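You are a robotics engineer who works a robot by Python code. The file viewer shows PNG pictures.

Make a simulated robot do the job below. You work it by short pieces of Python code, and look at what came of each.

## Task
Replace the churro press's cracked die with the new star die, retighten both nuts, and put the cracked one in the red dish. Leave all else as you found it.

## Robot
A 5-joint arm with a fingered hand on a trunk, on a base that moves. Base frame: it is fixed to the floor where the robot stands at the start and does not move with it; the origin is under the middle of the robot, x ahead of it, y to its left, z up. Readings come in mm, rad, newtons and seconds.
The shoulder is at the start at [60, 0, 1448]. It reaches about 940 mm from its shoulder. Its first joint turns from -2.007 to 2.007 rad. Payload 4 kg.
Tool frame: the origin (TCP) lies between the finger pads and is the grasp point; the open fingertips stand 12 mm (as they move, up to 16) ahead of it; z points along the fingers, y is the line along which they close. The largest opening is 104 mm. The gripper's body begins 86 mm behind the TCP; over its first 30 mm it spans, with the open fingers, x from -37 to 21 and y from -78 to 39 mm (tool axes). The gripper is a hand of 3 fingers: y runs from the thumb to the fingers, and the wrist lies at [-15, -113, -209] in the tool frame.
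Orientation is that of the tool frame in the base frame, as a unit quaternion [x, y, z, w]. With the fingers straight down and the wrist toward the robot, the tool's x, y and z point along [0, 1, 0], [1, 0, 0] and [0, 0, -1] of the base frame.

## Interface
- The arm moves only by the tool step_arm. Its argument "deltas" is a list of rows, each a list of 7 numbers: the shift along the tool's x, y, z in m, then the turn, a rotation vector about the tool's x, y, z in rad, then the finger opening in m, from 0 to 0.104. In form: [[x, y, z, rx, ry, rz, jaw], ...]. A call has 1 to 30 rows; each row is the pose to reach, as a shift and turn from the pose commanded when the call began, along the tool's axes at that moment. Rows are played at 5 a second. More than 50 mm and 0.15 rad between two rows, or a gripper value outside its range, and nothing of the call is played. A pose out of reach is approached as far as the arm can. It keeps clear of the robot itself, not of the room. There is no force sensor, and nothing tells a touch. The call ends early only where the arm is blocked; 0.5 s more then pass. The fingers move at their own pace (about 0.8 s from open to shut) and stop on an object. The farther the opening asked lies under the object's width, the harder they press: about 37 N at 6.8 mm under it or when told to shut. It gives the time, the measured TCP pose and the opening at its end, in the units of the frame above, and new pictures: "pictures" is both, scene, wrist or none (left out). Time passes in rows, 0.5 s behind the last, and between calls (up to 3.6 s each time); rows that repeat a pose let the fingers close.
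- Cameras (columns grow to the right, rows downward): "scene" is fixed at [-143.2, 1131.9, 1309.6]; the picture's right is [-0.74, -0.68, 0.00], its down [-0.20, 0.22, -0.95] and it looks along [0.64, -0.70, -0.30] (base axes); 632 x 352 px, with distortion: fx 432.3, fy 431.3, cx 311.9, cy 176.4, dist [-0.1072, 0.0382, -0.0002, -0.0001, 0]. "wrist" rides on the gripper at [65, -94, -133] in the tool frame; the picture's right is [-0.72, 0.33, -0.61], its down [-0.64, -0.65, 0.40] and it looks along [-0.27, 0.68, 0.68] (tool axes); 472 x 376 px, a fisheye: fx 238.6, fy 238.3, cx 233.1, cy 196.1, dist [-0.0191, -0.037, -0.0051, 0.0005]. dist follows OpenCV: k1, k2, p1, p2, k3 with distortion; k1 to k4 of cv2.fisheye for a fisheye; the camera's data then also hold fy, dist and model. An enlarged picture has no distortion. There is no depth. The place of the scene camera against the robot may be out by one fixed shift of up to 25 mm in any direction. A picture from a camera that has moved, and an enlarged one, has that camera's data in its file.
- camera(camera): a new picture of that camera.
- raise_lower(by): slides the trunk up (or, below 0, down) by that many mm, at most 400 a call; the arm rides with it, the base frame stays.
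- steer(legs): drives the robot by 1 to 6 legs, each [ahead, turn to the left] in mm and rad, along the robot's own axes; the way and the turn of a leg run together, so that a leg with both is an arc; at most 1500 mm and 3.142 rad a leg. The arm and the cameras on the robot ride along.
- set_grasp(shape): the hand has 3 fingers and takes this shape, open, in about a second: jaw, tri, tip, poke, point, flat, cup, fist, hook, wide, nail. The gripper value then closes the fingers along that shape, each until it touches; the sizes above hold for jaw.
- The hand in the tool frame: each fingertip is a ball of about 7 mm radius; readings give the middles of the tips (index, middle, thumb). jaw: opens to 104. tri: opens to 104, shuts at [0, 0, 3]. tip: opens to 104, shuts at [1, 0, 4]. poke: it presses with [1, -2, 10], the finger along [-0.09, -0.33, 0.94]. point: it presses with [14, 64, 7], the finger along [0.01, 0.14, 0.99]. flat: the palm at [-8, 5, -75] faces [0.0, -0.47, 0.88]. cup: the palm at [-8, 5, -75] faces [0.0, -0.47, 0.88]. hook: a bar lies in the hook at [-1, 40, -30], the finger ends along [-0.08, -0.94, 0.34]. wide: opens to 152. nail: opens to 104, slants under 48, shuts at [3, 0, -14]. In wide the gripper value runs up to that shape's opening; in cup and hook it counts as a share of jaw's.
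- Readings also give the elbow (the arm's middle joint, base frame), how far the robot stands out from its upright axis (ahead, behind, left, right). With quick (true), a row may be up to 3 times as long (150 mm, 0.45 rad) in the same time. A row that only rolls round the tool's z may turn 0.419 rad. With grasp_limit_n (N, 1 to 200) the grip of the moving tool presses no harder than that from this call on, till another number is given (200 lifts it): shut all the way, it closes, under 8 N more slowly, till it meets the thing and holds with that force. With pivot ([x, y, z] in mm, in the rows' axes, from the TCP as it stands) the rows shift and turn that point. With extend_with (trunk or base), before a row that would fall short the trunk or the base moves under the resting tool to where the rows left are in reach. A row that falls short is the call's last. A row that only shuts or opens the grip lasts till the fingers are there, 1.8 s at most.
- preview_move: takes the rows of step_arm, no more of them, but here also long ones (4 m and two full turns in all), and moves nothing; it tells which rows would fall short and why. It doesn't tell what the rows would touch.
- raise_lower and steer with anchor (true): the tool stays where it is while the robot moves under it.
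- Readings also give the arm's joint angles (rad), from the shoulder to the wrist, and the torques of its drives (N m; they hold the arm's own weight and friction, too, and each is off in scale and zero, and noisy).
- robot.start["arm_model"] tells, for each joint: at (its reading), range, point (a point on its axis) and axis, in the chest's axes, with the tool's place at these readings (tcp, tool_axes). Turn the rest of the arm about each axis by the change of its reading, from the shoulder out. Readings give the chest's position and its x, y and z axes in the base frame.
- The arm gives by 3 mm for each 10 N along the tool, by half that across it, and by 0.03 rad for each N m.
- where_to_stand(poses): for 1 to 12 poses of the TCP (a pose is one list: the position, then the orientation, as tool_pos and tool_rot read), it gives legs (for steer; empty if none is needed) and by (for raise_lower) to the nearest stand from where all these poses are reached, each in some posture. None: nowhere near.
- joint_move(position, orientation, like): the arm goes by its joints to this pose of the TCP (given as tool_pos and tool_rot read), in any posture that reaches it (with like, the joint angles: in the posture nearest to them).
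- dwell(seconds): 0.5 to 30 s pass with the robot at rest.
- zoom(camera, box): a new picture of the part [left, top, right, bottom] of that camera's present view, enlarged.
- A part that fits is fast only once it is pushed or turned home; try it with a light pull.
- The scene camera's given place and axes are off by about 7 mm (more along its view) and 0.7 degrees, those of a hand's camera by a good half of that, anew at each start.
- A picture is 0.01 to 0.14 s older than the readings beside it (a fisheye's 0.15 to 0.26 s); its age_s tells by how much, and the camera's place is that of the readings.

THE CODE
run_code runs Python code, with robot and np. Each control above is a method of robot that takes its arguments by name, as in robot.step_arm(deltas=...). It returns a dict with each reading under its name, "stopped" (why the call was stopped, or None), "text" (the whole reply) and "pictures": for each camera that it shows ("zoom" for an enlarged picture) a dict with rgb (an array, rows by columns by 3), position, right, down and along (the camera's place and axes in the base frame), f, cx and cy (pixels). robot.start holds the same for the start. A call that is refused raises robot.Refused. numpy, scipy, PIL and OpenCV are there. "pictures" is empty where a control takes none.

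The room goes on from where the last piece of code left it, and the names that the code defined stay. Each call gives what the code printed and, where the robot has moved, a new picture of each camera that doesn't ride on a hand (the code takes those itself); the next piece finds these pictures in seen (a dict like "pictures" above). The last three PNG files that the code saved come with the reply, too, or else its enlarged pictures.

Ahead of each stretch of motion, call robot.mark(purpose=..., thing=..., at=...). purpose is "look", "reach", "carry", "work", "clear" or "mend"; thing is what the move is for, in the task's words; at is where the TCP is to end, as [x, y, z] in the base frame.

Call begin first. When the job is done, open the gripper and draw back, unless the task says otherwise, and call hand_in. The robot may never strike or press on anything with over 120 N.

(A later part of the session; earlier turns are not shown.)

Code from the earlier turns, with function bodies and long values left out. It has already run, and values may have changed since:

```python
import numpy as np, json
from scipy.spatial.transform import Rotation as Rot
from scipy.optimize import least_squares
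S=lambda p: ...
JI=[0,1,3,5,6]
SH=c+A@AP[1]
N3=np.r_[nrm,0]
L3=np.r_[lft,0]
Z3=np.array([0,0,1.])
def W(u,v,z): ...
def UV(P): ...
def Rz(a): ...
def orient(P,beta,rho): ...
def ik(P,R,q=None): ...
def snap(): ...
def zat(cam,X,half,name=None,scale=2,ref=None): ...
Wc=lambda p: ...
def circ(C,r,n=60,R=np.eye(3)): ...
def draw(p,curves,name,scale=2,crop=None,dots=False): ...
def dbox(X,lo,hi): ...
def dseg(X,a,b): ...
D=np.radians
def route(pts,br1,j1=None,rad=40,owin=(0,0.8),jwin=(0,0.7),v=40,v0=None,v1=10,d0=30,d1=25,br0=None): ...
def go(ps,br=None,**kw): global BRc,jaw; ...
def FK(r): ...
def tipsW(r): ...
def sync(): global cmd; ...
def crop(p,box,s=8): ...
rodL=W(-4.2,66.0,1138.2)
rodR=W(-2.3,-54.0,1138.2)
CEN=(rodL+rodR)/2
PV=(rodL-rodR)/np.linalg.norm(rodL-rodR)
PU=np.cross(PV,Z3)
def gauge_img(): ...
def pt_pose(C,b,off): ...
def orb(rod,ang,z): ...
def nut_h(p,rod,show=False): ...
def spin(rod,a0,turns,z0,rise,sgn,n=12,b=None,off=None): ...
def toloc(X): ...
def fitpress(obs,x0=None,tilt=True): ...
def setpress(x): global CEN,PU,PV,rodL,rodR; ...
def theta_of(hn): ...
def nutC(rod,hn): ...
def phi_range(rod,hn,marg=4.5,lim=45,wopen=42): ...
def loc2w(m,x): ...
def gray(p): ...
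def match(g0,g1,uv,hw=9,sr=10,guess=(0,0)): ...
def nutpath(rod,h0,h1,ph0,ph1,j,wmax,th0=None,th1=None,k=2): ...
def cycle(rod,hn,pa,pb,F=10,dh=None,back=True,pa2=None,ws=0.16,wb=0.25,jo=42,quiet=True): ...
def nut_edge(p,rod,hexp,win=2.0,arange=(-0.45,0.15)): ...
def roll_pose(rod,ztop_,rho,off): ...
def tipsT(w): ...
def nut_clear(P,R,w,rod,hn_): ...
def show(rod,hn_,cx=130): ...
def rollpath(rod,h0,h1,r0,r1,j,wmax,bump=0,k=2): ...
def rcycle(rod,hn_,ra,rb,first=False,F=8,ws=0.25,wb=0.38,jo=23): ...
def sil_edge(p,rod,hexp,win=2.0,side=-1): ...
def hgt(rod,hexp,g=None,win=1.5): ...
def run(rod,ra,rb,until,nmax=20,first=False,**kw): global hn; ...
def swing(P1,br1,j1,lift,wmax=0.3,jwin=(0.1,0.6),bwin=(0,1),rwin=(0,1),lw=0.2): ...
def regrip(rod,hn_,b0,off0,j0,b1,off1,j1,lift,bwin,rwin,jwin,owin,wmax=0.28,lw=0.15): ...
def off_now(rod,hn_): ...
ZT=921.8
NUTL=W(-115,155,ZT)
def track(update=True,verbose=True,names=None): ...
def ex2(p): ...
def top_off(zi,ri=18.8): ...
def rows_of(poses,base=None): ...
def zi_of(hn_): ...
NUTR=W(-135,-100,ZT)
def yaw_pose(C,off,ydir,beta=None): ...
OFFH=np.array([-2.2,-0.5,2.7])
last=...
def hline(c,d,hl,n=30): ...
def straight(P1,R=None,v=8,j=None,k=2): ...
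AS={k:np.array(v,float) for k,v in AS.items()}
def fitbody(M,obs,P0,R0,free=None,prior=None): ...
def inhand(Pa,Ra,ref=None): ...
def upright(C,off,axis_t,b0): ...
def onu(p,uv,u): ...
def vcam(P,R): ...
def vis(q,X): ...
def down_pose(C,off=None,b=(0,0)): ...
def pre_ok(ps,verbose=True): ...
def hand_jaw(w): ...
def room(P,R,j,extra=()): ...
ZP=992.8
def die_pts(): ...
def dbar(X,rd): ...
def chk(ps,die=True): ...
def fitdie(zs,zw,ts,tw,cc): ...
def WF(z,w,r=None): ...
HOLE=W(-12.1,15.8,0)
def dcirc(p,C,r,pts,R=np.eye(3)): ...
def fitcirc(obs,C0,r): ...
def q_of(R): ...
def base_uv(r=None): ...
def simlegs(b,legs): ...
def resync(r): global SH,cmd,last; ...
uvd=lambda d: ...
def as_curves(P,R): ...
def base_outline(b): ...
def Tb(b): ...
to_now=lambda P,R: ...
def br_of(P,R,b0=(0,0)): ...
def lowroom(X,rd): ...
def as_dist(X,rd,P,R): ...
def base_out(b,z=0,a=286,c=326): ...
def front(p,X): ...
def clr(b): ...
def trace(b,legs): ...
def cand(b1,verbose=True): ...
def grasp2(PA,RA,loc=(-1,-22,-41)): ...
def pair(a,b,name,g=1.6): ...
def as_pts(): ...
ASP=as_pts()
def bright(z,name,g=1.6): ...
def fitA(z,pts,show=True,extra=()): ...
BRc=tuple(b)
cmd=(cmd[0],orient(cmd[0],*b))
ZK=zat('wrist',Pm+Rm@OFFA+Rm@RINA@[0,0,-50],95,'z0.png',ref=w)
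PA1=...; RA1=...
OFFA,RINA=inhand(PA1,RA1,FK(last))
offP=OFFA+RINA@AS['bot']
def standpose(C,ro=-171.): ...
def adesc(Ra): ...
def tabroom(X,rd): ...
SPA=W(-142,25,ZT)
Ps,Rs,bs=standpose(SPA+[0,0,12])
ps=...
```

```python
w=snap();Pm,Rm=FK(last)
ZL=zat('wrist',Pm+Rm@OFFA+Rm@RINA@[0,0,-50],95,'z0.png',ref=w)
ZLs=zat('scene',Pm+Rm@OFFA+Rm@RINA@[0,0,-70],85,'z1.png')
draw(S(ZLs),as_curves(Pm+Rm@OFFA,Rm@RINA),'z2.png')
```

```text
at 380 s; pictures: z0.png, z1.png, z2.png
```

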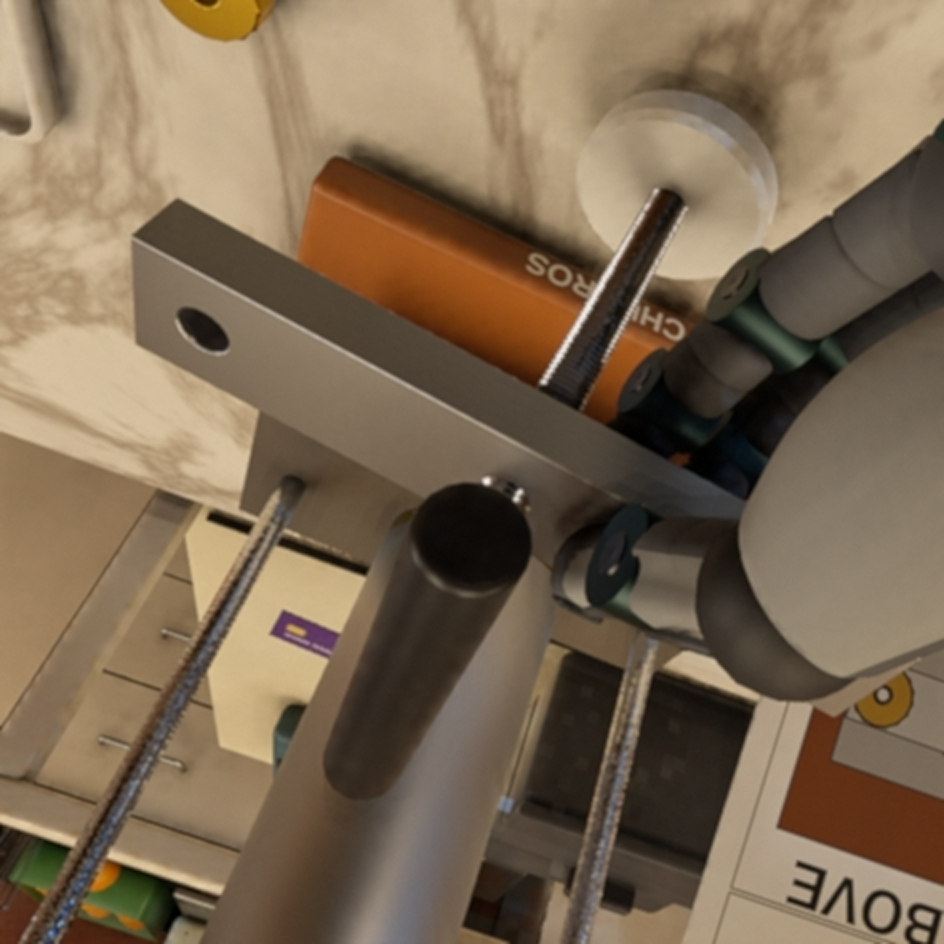

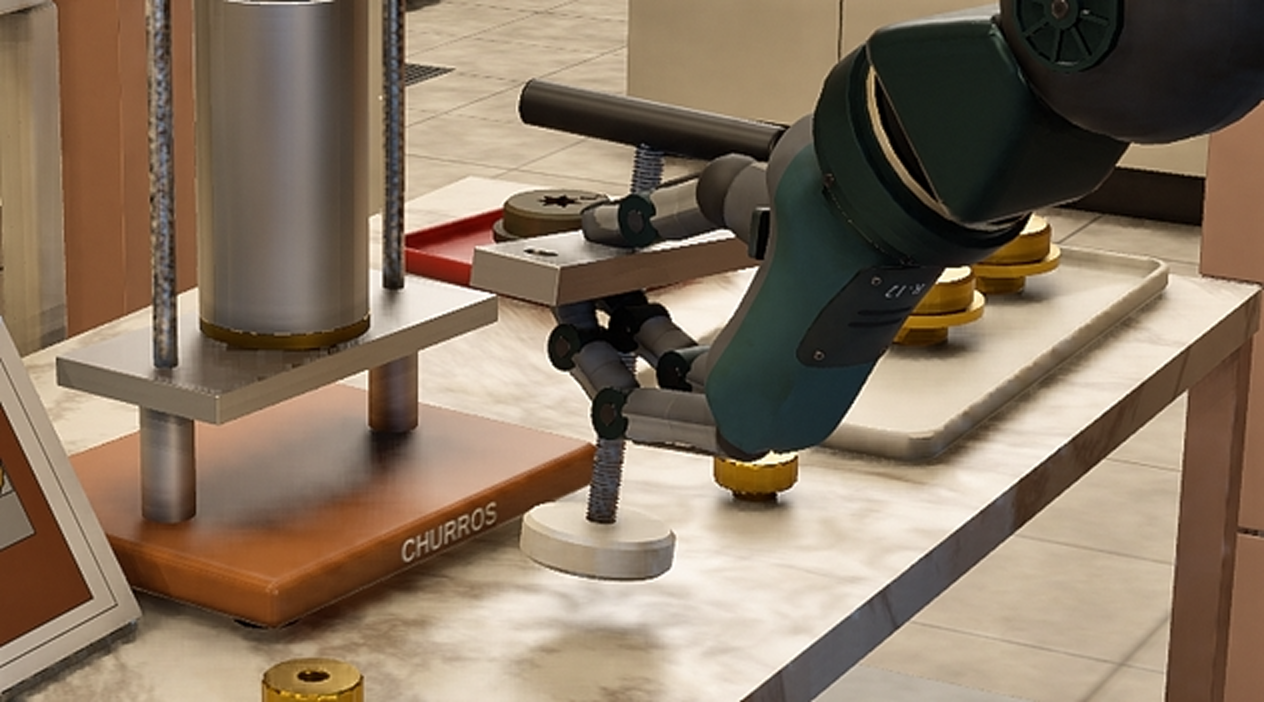

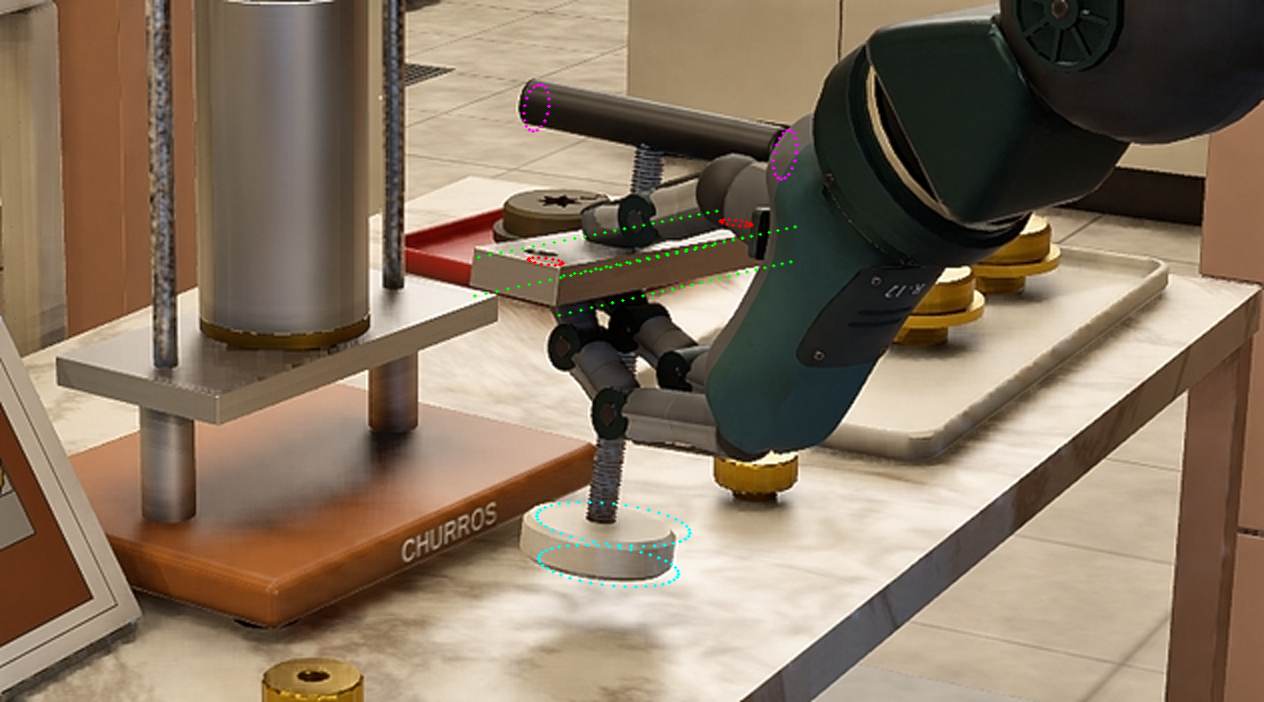

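```python
ws=[('LB',(133,238),2),('LBb',(177,199),2),('LF',(136,341),3),('holeL',(202,331),2),('hF',(471,539),3),('hN',(364,765),6),('pist',(669,200),5),('RF',(838,713),3)]
ss=[('RF',(475,247),1.5),('RB',(558,267),1.5),('RFb',(471,285),1.5),('RBb',(555,306),1.5),('holeR',(541,251),2),('hN',(529,104),4),('pist',(600,519),3)]
s_=S(ZLs);so=[(s_,n,np.array(uv,float),s) for n,uv,s in ss]
Pw,Rw=fitA(ZL,ws,show=False);print(adesc(Rw),UV(Pw+Rw@AS['bot']))
Pq,Rq,_=fitbody(AS,so,Pw,Rw,prior=(4,0.1));print(adesc(Rq),UV(Pq+Rq@AS['bot']))
PA1,RA1=fitA(ZL,ws,show=False,extra=so);print(adesc(RA1),UV(PA1+RA1@AS['bot']))
rim=circ(PA1+RA1@AS['bot'],22.5,90,RA1);print(UV(rim[rim[:,2].argmin()]))
draw(s_,as_curves(PA1,RA1),'z2.png')
```

```text
loc [-134.9  -18.8 1074.7] tilt of axis (u,v) deg [-1.58 -7.45] yaw -176.31 free 0.0 rms 0.79
rot in tool axes vs pick [ 0.1 -3.2  0.5]
[ -1.8 -14.5 -48.3]
[ -6.9 -32.  -49.7]
[ -3.1 -20.5 -28.5]
[-2.3 -7.2 -2.3] [-142.418   28.665  934.738]
loc [-133.2  -20.  1076.1] tilt of axis (u,v) deg [-2.37 -7.9 ] yaw -176.05 free 0.0 rms 0.46
[-3.2 -7.6 -2. ] [-138.824   28.175  936.334]
loc [-134.9  -19.3 1075.6] tilt of axis (u,v) deg [-2.22 -8.14] yaw -176.84 free 0.0 rms 1.25
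rot in tool axes vs pick [ 0.5 -2.7  1.4]
[ -1.1 -14.4 -49.4]
[ -6.1 -31.9 -51.1]
[ -2.6 -20.6 -29.7]
[-3.1 -7.9 -2.8] [-140.745   29.668  935.903]
[-148.29     8.731  932.589]
at 380 s; pictures: z2.png
```

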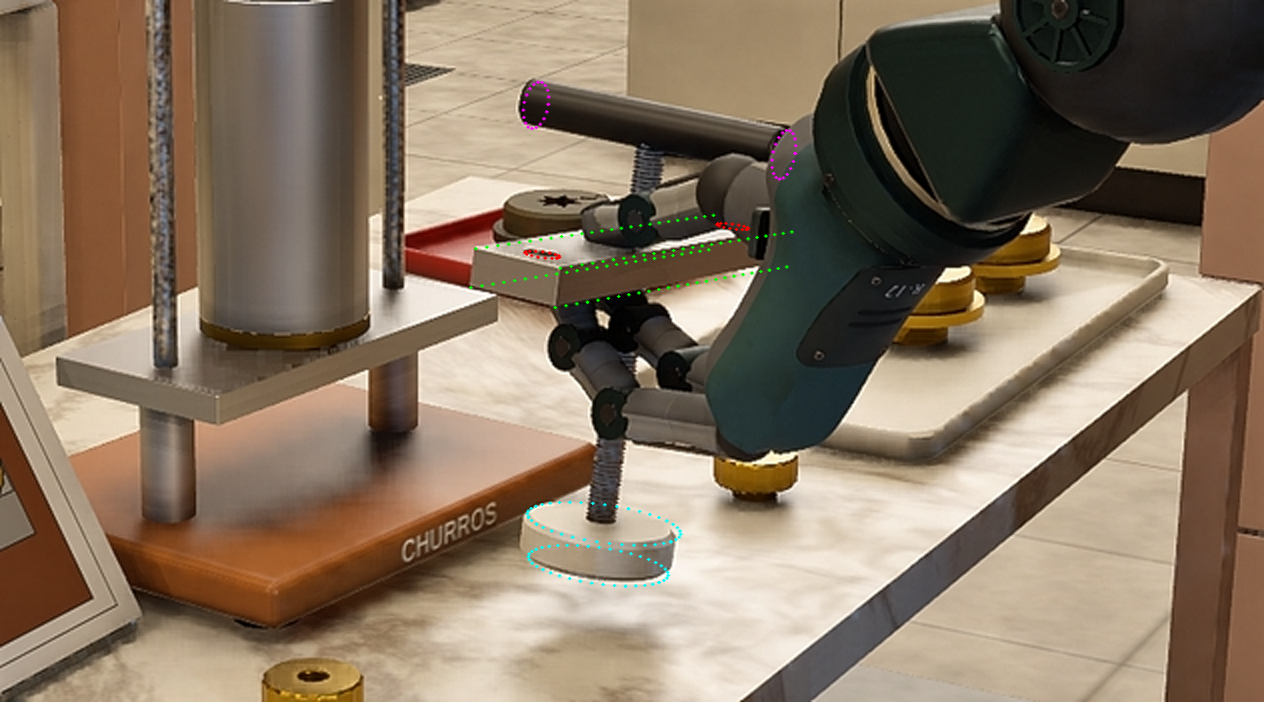

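```python
piv=rim[rim[:,2].argmin()]+[0,0,1.0]
dz=piv[2]-921.4
rv=np.cross(RA1[:,2],Z3);rv*=np.arcsin(np.linalg.norm(rv))/np.linalg.norm(rv)
Pm,Rm=FK(last);gp=Pm+Rm@[0,-1,3.4]
P0=cmd[0].copy()
seq=[P0-[0,0,dz*t] for t in (0.3,0.65,0.9,1.0)]
for t in (0.15,0.4,0.65,0.88,1.0):
    d=Rot.from_rotvec(rv*t).apply(gp-piv)-(gp-piv);seq.append(P0-[0,0,dz+0.6*t]+d)
print([uvd(p-P0).round(1).tolist() for p in seq])
ps=[(p,orient(p,*BRc),0) for p in seq]
if pre_ok(ps): r=go(ps,grasp_limit_n=22)
```

```text
[[0.0, 0.0, -3.7], [0.0, 0.0, -7.9], [0.0, 0.0, -11.0], [0.0, 0.0, -12.2], [0.8, 2.2, -12.9], [2.2, 5.7, -14.2], [3.6, 9.3, -15.7], [4.9, 12.5, -17.2], [5.5, 14.1, -18.0]]
t 381.9 uvz [-140.5   50.8 1019.5] err uvz [-1.2  0.5  1. ] [-0.004 -0.003  0.003] w 5.2 tq [  1.08 -16.13   0.3   -2.23  -0.31] tips [[6.0, 6.6, 3.5], [-9.6, 10.0, 4.1], [-2.1, -12.4, 3.2]]
at 382 s; pictures: scene
```

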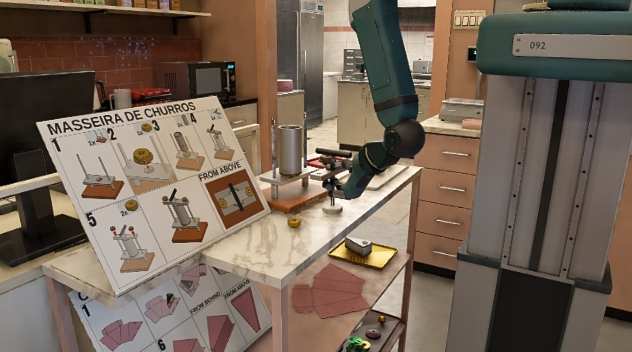

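```python
RU=Rot.from_rotvec(rv).as_matrix()@RA1;PUp=piv-[0,0,dz]+Rot.from_rotvec(rv).apply(PA1-piv)
ZMs=zat('scene',PUp-[0,0,70],85,'z1.png')
draw(S(ZMs),as_curves(PUp,RU),'z2.png')
zz=zat('scene',PUp-[0,0,135],20,'z0.png')
```

```text
at 382 s; pictures: z1.png, z2.png, z0.png
```

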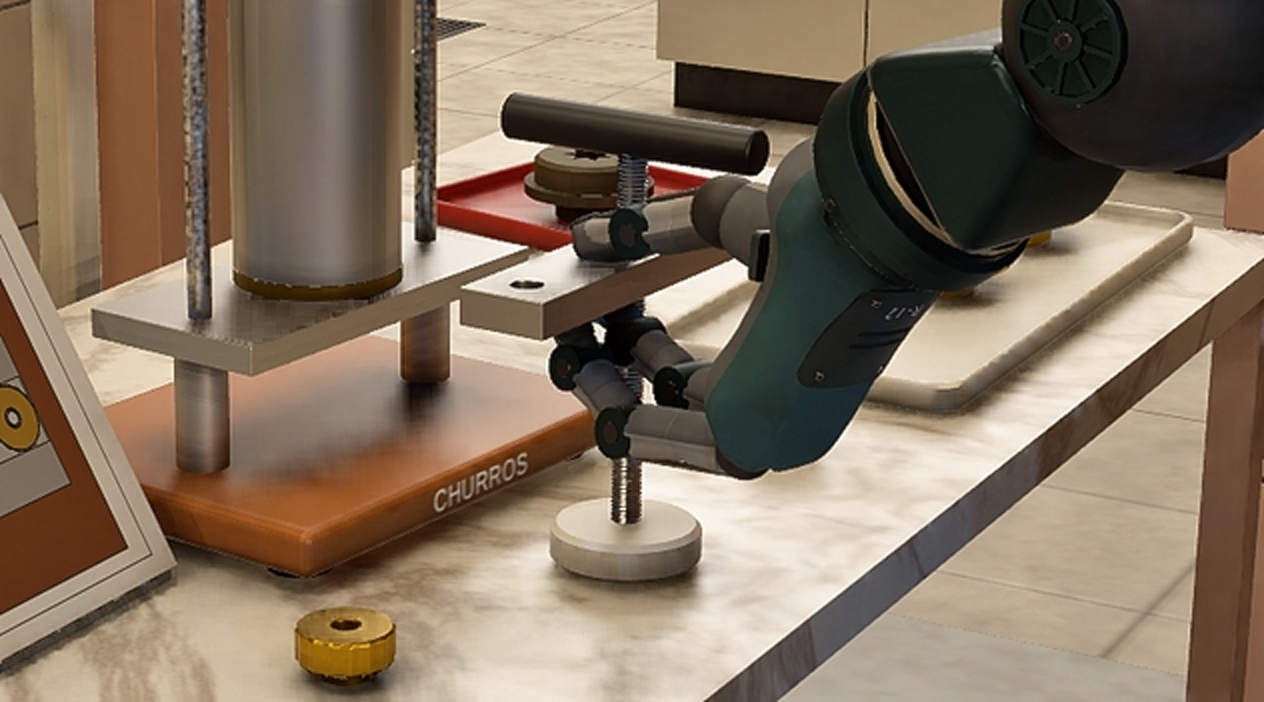

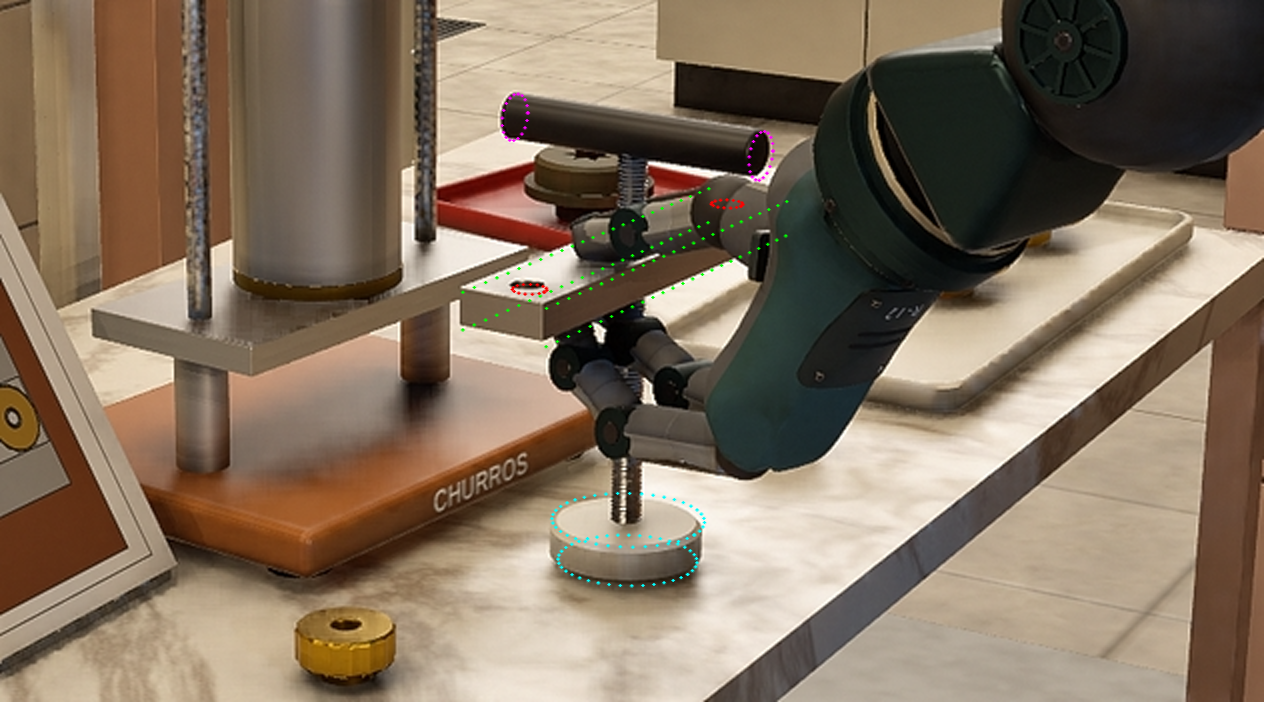

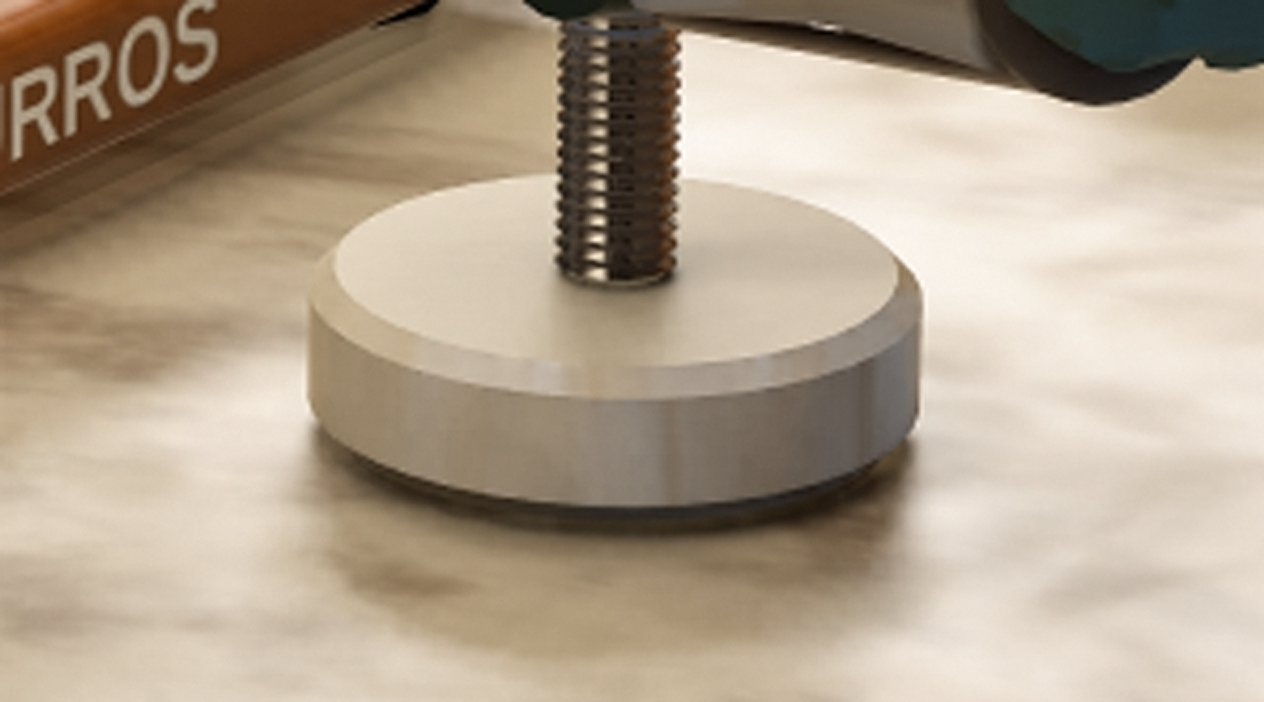

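```python
robot.mark(purpose='clear',thing='crossbar with plunger',at=[float(x) for x in cmd[0]])
r=go([(cmd[0],cmd[1],12),(cmd[0],cmd[1],30)])
```

```text
t 383.7 uvz [-140.7   49.8 1019.3] err uvz [-1.3 -0.4  0.9] [-0.005 -0.005  0.001] w 29.3 tq [  0.89 -14.87   1.18  -1.1   -0.15] tips [[5.0, 21.1, 4.3], [-9.6, 22.1, 3.4], [-1.0, -22.9, 2.6]]
at 384 s; pictures: scene
```

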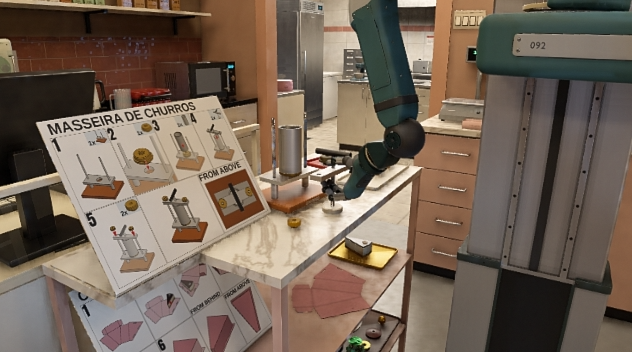

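```python
w=snap()
ZN=zat('wrist',PUp-[0,0,50],95,'z0.png',ref=w)
ZNs=zat('scene',PUp-[0,0,25],50,'z1.png')
```

```text
at 384 s; pictures: z0.png, z1.png
```

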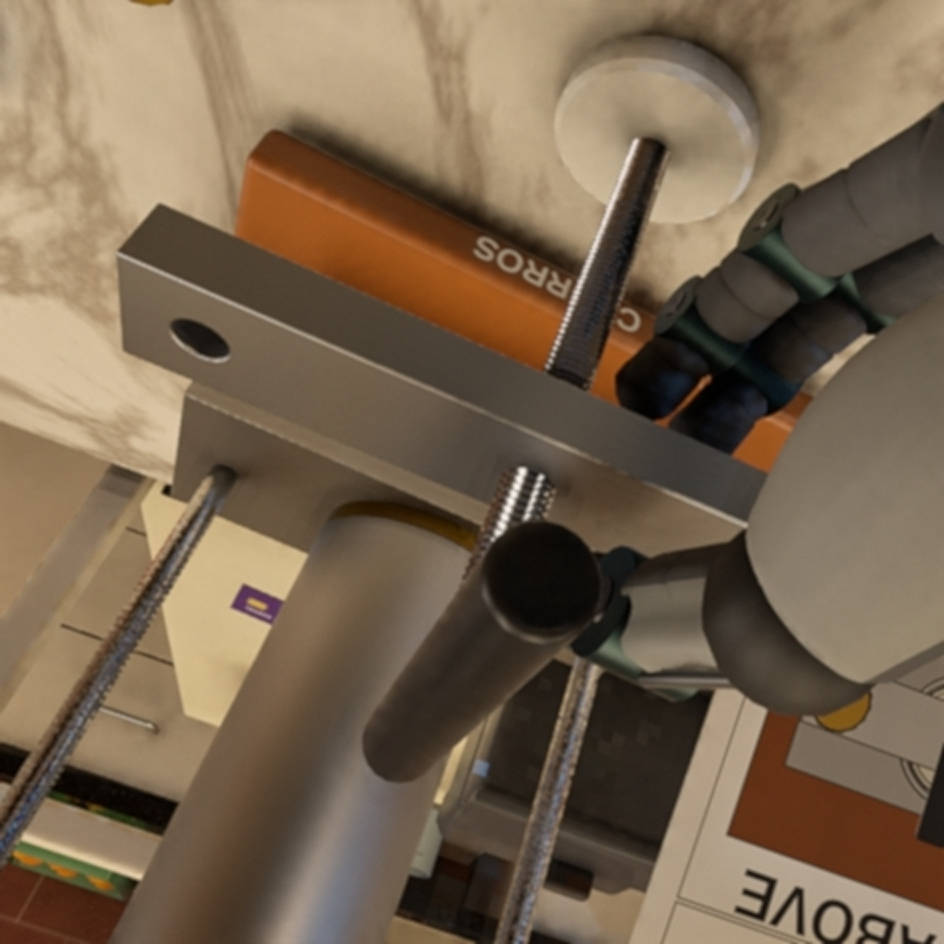

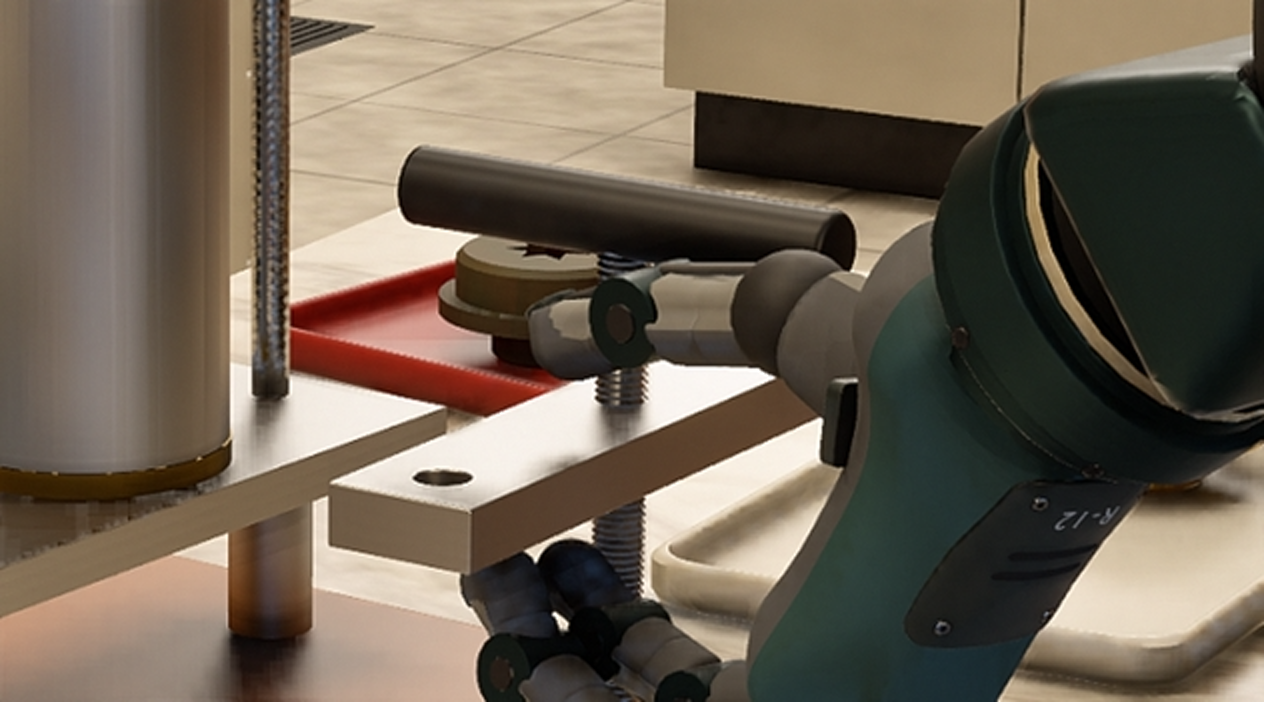

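```python
ws=[('LB',(118,252),2),('LBb',(159,204),2),('LF',(123,350),3),('holeL',(200,340),2),('hF',(542,578),3),('hN',(402,745),6),('pist',(651,149),5),('sp',(529,481),5)]
ss=[('RF',(329,484),1.5),('RB',(471,511),1.5),('RFb',(330,546),1.5),('RBb',(471,573),1.5),('holeR',(443,478),2),('hN',(413,184),5),('hF',(838,248),3),('sp',(622,402),3)]
s_=S(ZNs);so=[(s_,n,np.array(uv,float),s) for n,uv,s in ss]
OFFA,RINA=inhand(PUp,RU,FK(last))
Pw,Rw=fitA(ZN,ws,show=False);print('wrist',adesc(Rw),UV(Pw))
Pq,Rq,_=fitbody(AS,so,Pw,Rw,prior=(4,0.1));print('scene',adesc(Rq),UV(Pq))
PAS,RAS=Pw,Rw
P0=cmd[0].copy();yl=-Rw[:,1];yl[2]=0;xf=-Rw[:,0];xf[2]=0
Pq1=P0+95*yl-8*xf
Pend=W(-142,200,1128)
ps=route([Pq1,W(-135,205,1050),Pend],(0,0),102,rad=35,owin=(0.42,1.0),jwin=(0.55,0.95),v=25,v0=10,v1=10,d0=10,d1=5)
for P,R,j in ps[:8]+ps[8::2]+[ps[-1]]:
    c,rd=hand_jaw(j);X=P+c@R.T
    print(UV(P).round(0),round(j),tabroom(X,rd),as_dist(X,rd,PAS,RAS))
print(len(ps),pre_ok(ps))
```

```text
loc [-130.5    2.4 1059.4] tilt of axis (u,v) deg [ 0.28 -0.25] yaw -177.37 free 0.0 rms 0.51
rot in tool axes vs pick [ 0.2 -0.2 -6.7]
[ -3.3 -14.6 -61.8]
[ -6.7 -28.9 -61. ]
[ -2.1 -15.8 -17.4]
wrist [ 0.3 -0.3 -3.4] [-141.634   31.438 1059.439]
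loc [-129.1    1.7 1062. ] tilt of axis (u,v) deg [0.42 0.1 ] yaw -176.89 free 0.0 rms 0.54
scene [ 0.4  0.1 -2.9] [-140.288   30.587 1061.965]
[-140.   55. 1018.] 30 [ 52. 130.  69. 115.  75.] [ 7.8  7.3  7.8 44. ]
[-140.   66. 1018.] 30 [ 52. 126.  70. 115.  68.] [ 7.9 17.4 18.4 46.8]
[-140.   83. 1018.] 30 [ 52. 122.  72. 117.  59.] [ 8.  33.6 35.4 51.5]
[-141.  107. 1018.] 30 [ 52. 120.  74. 123.  48.] [ 8.6 57.1 59.9 64.7]
[-141.  132. 1020.] 30 [ 53. 122.  78. 130.  46.] [20.8 81.  84.8 83.7]
[-140.  156. 1026.] 30 [ 59. 124.  88. 140.  50.] [ 41.7 101.3 107.2 107.1]
[-139.  167. 1030.] 30 [ 64. 126.  97. 143.  54.] [ 53.5 106.3 114.6 122.2]
[-139.  173. 1033.] 30 [ 68. 127. 103. 145.  59.] [ 58.2 111.2 118.4 133.7]
[-138.  179. 1036.] 30 [ 73. 128. 110. 146.  65.] [ 61.5 116.7 121.3 142.9]
[-137.  187. 1042.] 34 [ 84. 129. 121. 148.  76.] [ 66.2 121.  125.1 157.6]
[-137.  193. 1048.] 41 [ 93. 129. 129. 150.  87.] [ 68.9 123.1 126.1 167.3]
[-137.  197. 1055.] 48 [104. 129. 134. 154.  99.] [ 69.8 122.  124.6 170.2]
[-137.  200. 1062.] 57 [114. 129. 141. 160. 111.] [ 70.1 120.5 123.6 171.7]
[-137.  202. 1070.] 65 [125. 128. 148. 167. 122.] [ 71.7 120.2 124.7 174.1]
[-138.  203. 1077.] 74 [136. 126. 149. 167. 133.] [ 76.7 122.1 129.1 178.7]
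[-138.  203. 1085.] 83 [147. 125. 147. 158. 143.] [ 85.8 126.9 136.5 186.3]
[-139.  202. 1094.] 92 [159. 125. 145. 147. 151.] [ 98.6 134.7 146.6 197.7]
[-140.  201. 1105.] 99 [171. 127. 144. 133. 158.] [114.2 146.6 160.1 213.5]
[-142.  200. 1123.] 102 [189. 136. 148. 120. 171.] [126.2 157.6 166.8 228.7]
[-142.  200. 1128.] 102 [194. 138. 148. 119. 175.] [128.9 158.5 167.4 231.9]
30 True
at 384 s; pictures: scene
```

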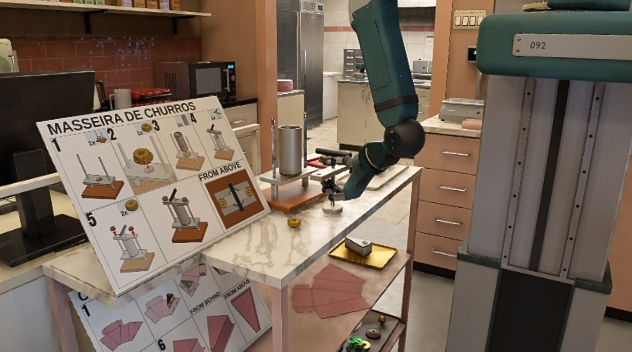

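```python
Pend=W(-141,216,1126);bD=(0,D(6))
ps=route([Pq1,W(-135,212,1050),Pend],bD,103,rad=35,owin=(0.40,1.0),jwin=(0.55,0.95),v=25,v0=10,v1=10,d0=10,d1=5)
print(len(ps),np.min([np.r_[tabroom(P+hand_jaw(j)[0]@R.T,hand_jaw(j)[1]),as_dist(P+hand_jaw(j)[0]@R.T,hand_jaw(j)[1],PAS,RAS)] for P,R,j in ps],0))
robot.mark(purpose='clear',thing='crossbar with plunger',at=[float(x) for x in Pend])
if pre_ok(ps):
    r=go(ps,bD)
    print(UV(SH))
```

```text
31 [ 52.  120.   69.  115.   46.    7.8   7.2   7.7  44. ]
t 390.8 uvz [-141.4  217.2 1125.5] err uvz [-0.4  1.2 -0.5] [ 0.003  0.003 -0.001] w 97.1 tq [  0.88 -13.77  -1.85  -0.95  -0.05] tips [[5.5, 58.0, 3.3], [-10.4, 58.0, 4.1], [0.1, -59.0, 1.7]]
[-578.781  187.094 1447.235]
at 391 s; pictures: scene
```

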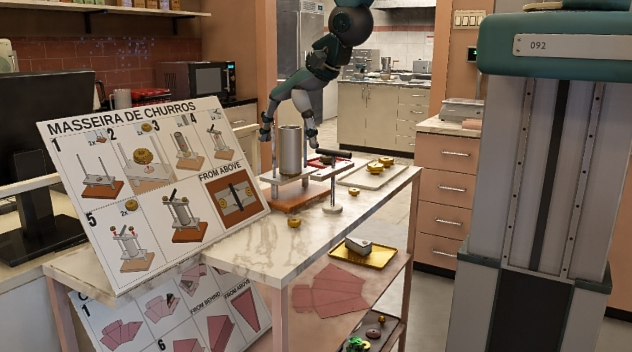

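```python
w=snap();ZO=zat('wrist',PAS-[0,0,40],80,None,ref=w)
robot.mark(purpose='reach',thing='crossbar with plunger',at=[float(x) for x in PAS])
r=robot.steer(legs=[[-185.,0.]]);resync(r)
r=robot.dwell(seconds=0.5);resync(r)
b,e=br_of(*cmd,bD);print(np.degrees(b),e);BRc=tuple(b);cmd=(cmd[0],orient(cmd[0],*b))
```

```text
base [-577.4  -53.3   89.7] SH [-579.     4.9 1447.4] tcp [-140.7   34.1 1125.9] None
base [-577.3  -53.2   89.7] SH [-580.5    2.9 1447.8] tcp [-142.2   32.2 1126.3] None
[-0.093  6.068] [ 0.     0.003 -0.002]
at 393 s; pictures: scene, 617_zoom.png
```

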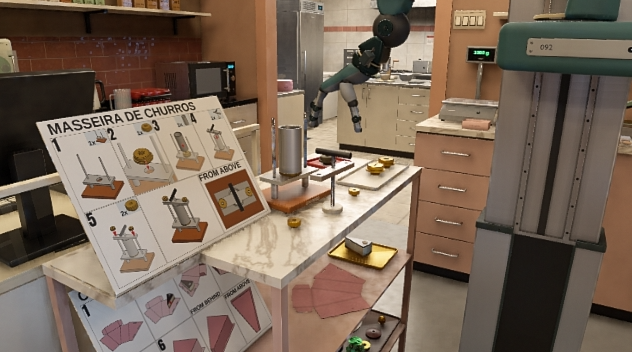

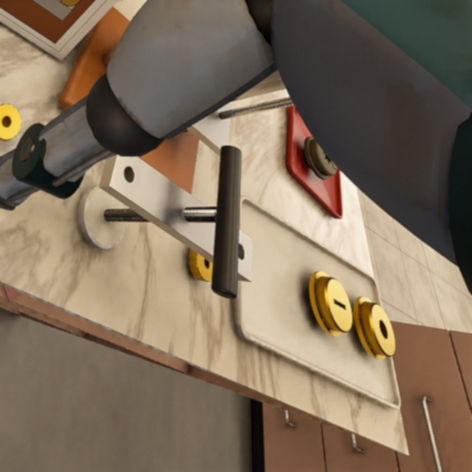

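```python
w=snap()
ZP_=zat('wrist',PAS-[0,0,30],75,'z0.png',ref=w)
ZPs=zat('scene',PAS-[0,0,20],50,'z1.png')
ZQ=zat('wrist',CEN*[1,1,0]+[0,0,1050],85,'z2.png',ref=w)
def press_curves():
    ln=lambda q:np.linspace(np.r_[q[:2],ZP],np.r_[q[:2],1138.2],30)
    return [circ(HOLE+[0,0,1107.6],29),np.vstack([ln(rodL),ln(rodR)]),circ(HOLE+[0,0,ZP],29)]
draw(Wc(ZQ),press_curves(),'z2.png')
print(track(update=False))
```

```text
press moved [ 0.24 -0.14  0.07] now [-11.8  15.2] -5.92 n 6 rms 2.15
track: poor fit
None
at 393 s; pictures: z0.png, z1.png, z2.png
```

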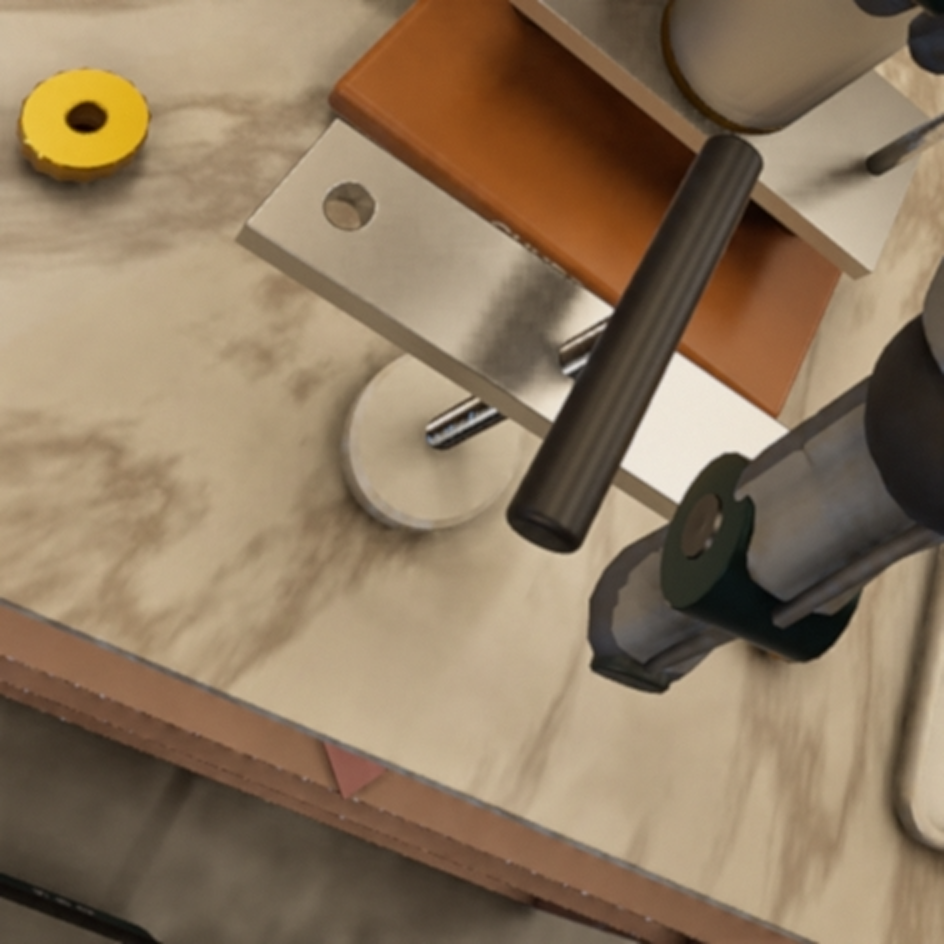

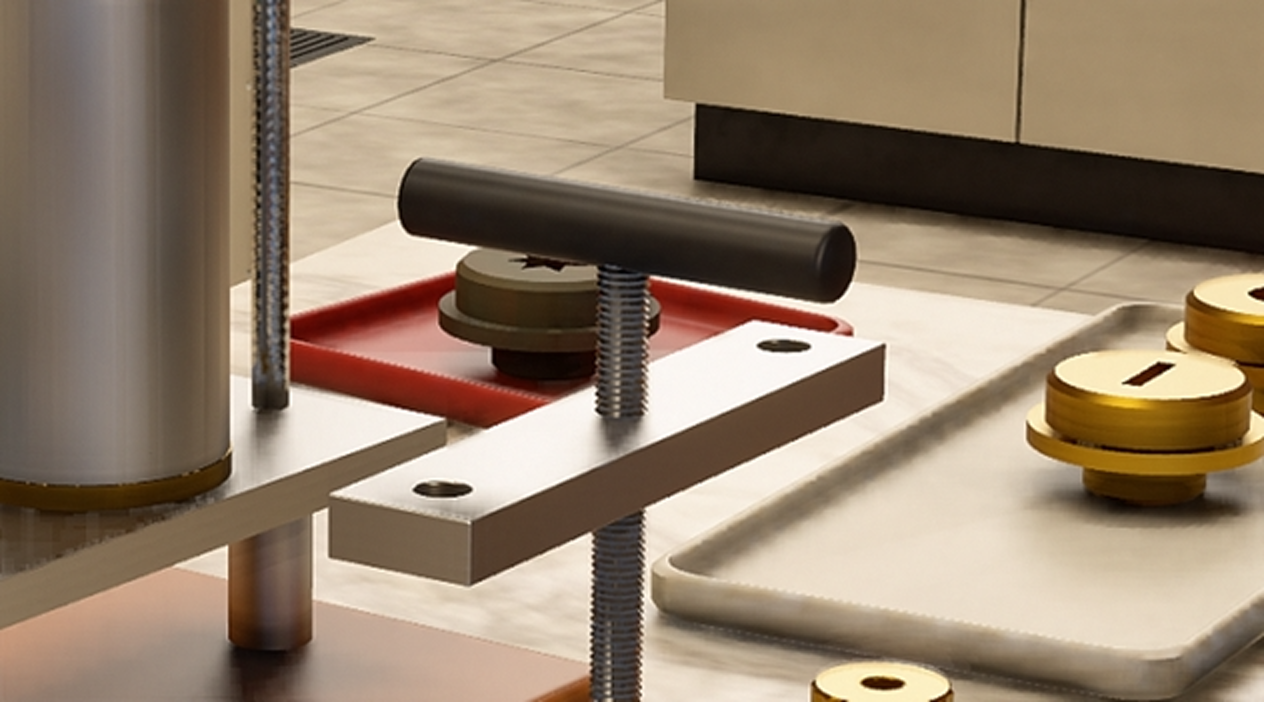

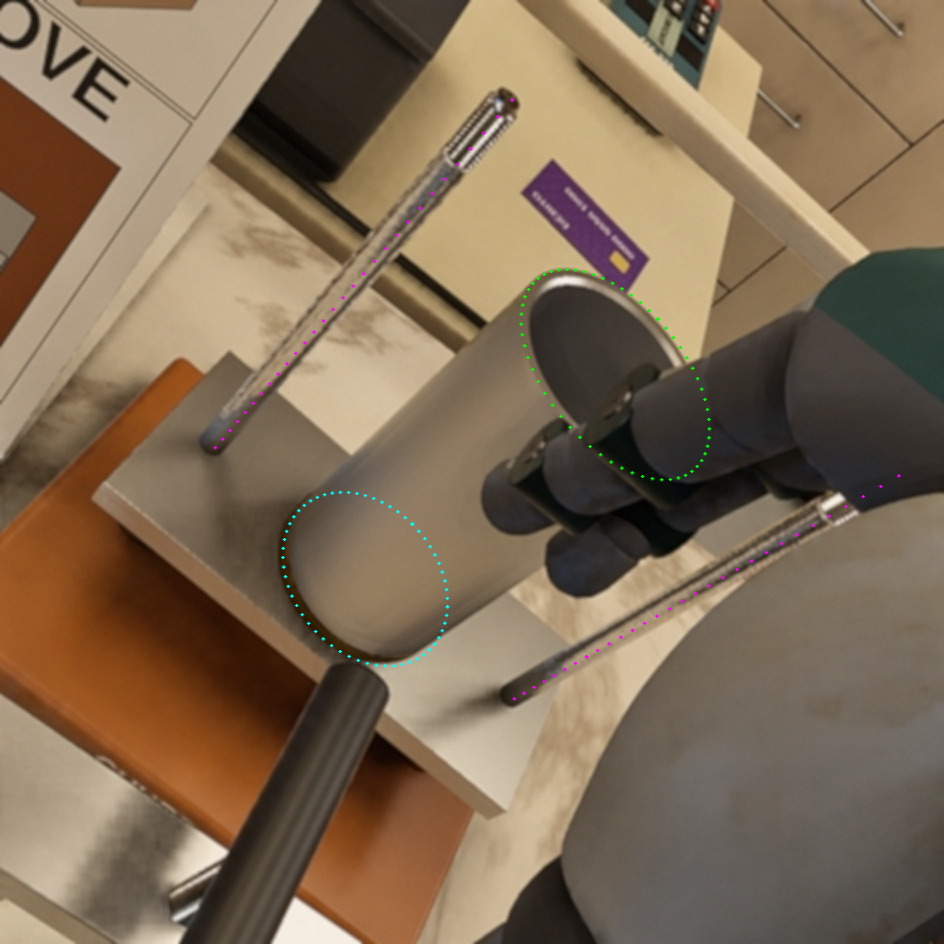

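```python
ss=[('LB',(329,495),1.5),('LF',(471,521),1.5),('LBb',(330,557),1.5),('LFb',(471,584),1.5),('holeL',(442,489),1.5),('holeR',(783,346),1.5),('RF',(885,343),1.5),('RFb',(884,403),1.5),('RB',(754,320),3),('hN',(838,261),3),('hF',(412,196),5),('sp',(622,412),3)]
ws=[('LB',(337,118),2),('LF',(246,225),2),('LFb',(236,241),3),('holeL',(349,206),2),('hN',(546,527),4),('hF',(735,155),6),('pist',(436,435),5),('sp',(574,358),5)]
mk=lambda p,l:[(p,n,np.array(uv,float),s) for n,uv,s in l]
R0=RAS@Rz(np.pi)
def adesc2(Ra): return np.degrees([Ra[:,2]@N3,Ra[:,2]@L3,np.arctan2(Ra[:,0]@L3,Ra[:,0]@N3)]).round(2)
for nm,o,pr in (('scene',mk(S(ZPs),ss),(5,.1)),('wrist',mk(Wc(ZP_),ws),(5,.02)),('both',mk(S(ZPs),ss)+mk(Wc(ZP_),ws),None)):
    P_,R_,_=fitbody(AS,o,PAS,R0,prior=pr);print(nm,UV(P_).round(1),adesc2(R_))
PAS,RAS=P_,R_
draw(S(ZPs),as_curves(PAS,RAS),'z1.png');draw(Wc(ZP_),as_curves(PAS,RAS),'z0.png')
print(OFFH, last['fingertips'])
```

```text
loc [-129.5    2.  1061.9] tilt of axis (u,v) deg [ 0.53 -0.29] yaw 3.02 free 0.0 rms 0.56
scene [-140.7   30.9 1061.9] [ 0.49 -0.34 -2.98]
loc [-127.6    2.2 1059.5] tilt of axis (u,v) deg [ 1.11 -0.6 ] yaw 3.13 free 0.0 rms 0.42
wrist [-138.8   30.9 1059.5] [ 1.04 -0.71 -2.86]
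loc [-129.2    2.1 1061.9] tilt of axis (u,v) deg [ 0.85 -0.3 ] yaw 2.96 free 0.0 rms 0.8
both [-140.4   30.9 1061.9] [ 0.82 -0.39 -3.04]
[-2.2 -0.5  2.7] [[5.5, 58.0, 3.3], [-10.4, 58.0, 4.1], [0.1, -59.0, 1.7]]
at 393 s; pictures: z1.png, z0.png
```

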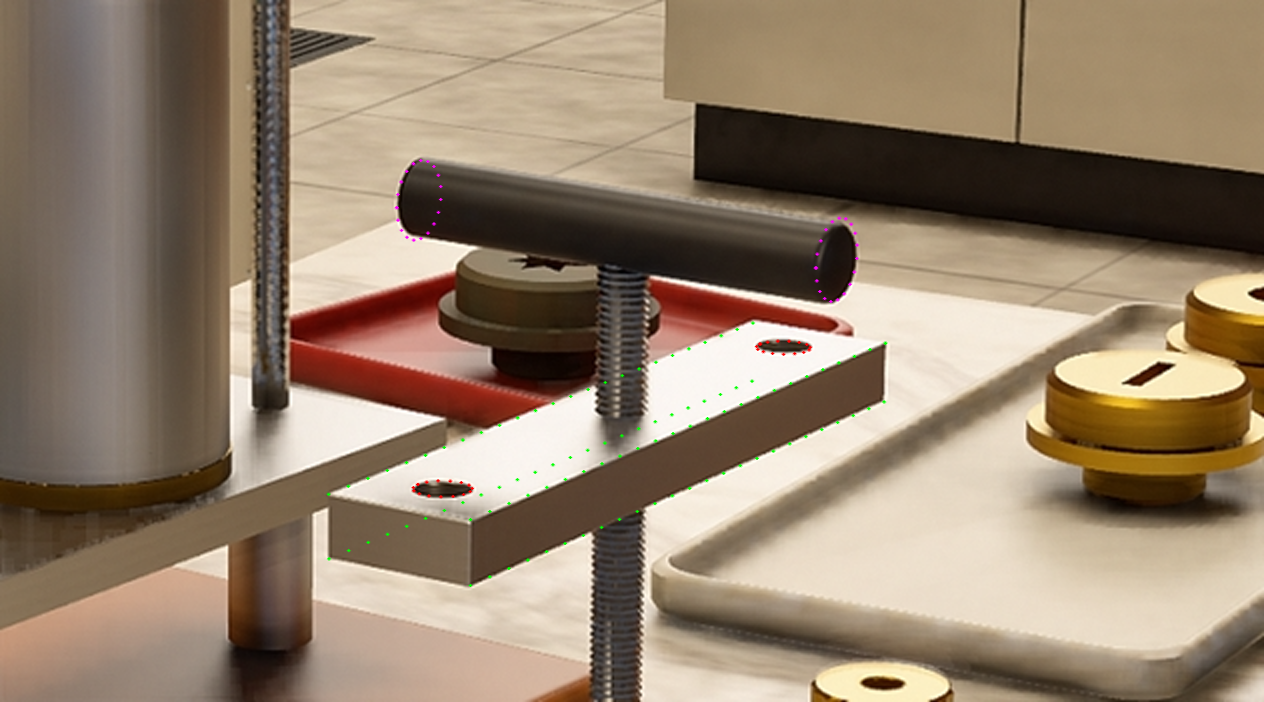

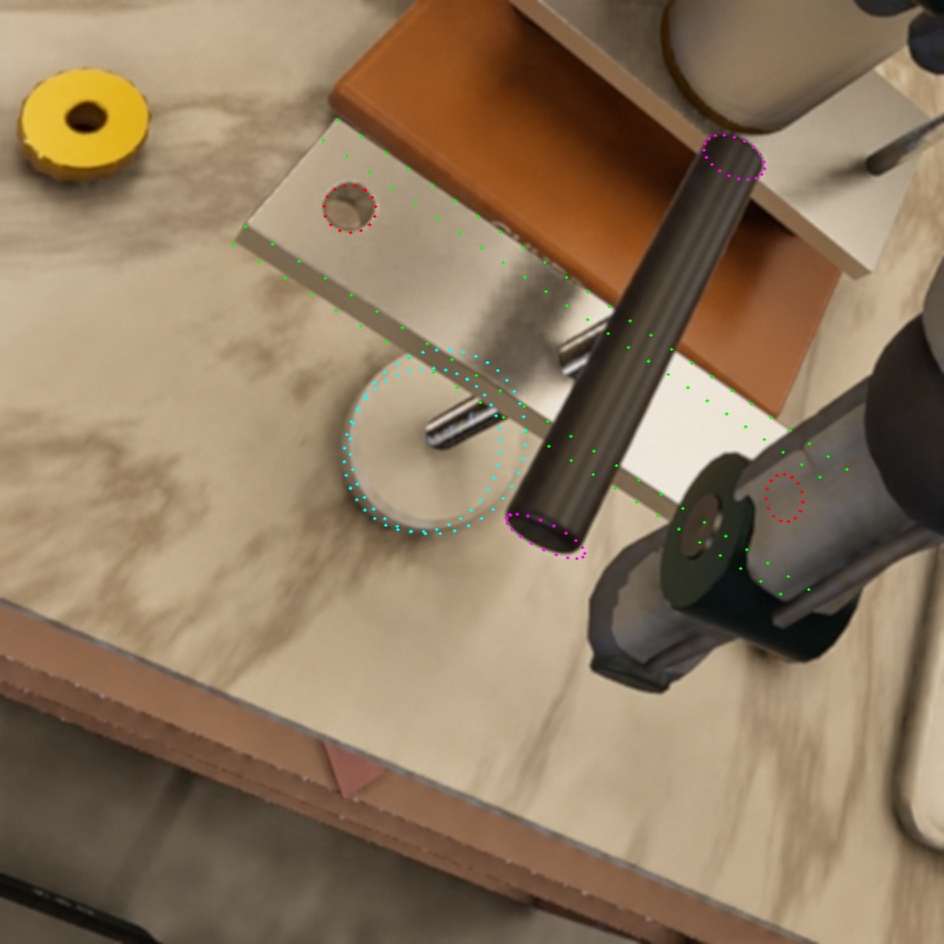

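```python
OFFE=np.array([-1.25,-0.3,-0.5]);DE=np.array([-2.5,101,0]);DE/=np.linalg.norm(DE)
def end_pose(C,xdir,off=OFFE,d=DE):
    b=least_squares(lambda b:pt_pose(C,b,off)[1]@d-xdir,(0,0.1)).x;return (*pt_pose(C,b,off),b)
hd_=D(-3.0);xdir=np.cos(hd_)*N3+np.sin(hd_)*L3
CH=W(-139.8,30.9,1061.7)
Pe,Re,be=end_pose(CH,xdir);print(np.degrees(be),UV(Pe))
c,rd=hand_jaw(103);X=Pe+c@Re.T;print(tabroom(X,rd),as_dist(X,rd,PAS,RAS))
ps=route([Pe+[0,0,30],Pe],be,104,rad=10,owin=(0,0.5),jwin=(0,0.1),v=18,v1=7,d1=14)
ps=[(P,R,103) for P,R,j in ps]
robot.mark(purpose='reach',thing='crossbar with plunger',at=[float(x) for x in Pe])
if pre_ok(ps): r=go(ps,be)
```

```text
[-0.125  3.898] [-139.465   32.161 1061.252]
[127. 130.  28.  66. 153.] [ 45.6  -0.7  45.7 119.8]
t 395.1 uvz [-139.7   32.2 1060.7] err uvz [-0.2  0.1 -0.6] [ 0.002  0.003 -0.003] w 97.1 tq [  0.92 -14.92  -1.42  -1.    -0.03] tips [[5.5, 58.0, 3.3], [-10.4, 58.0, 4.1], [0.1, -59.0, 1.7]]
at 395 s; pictures: scene
```

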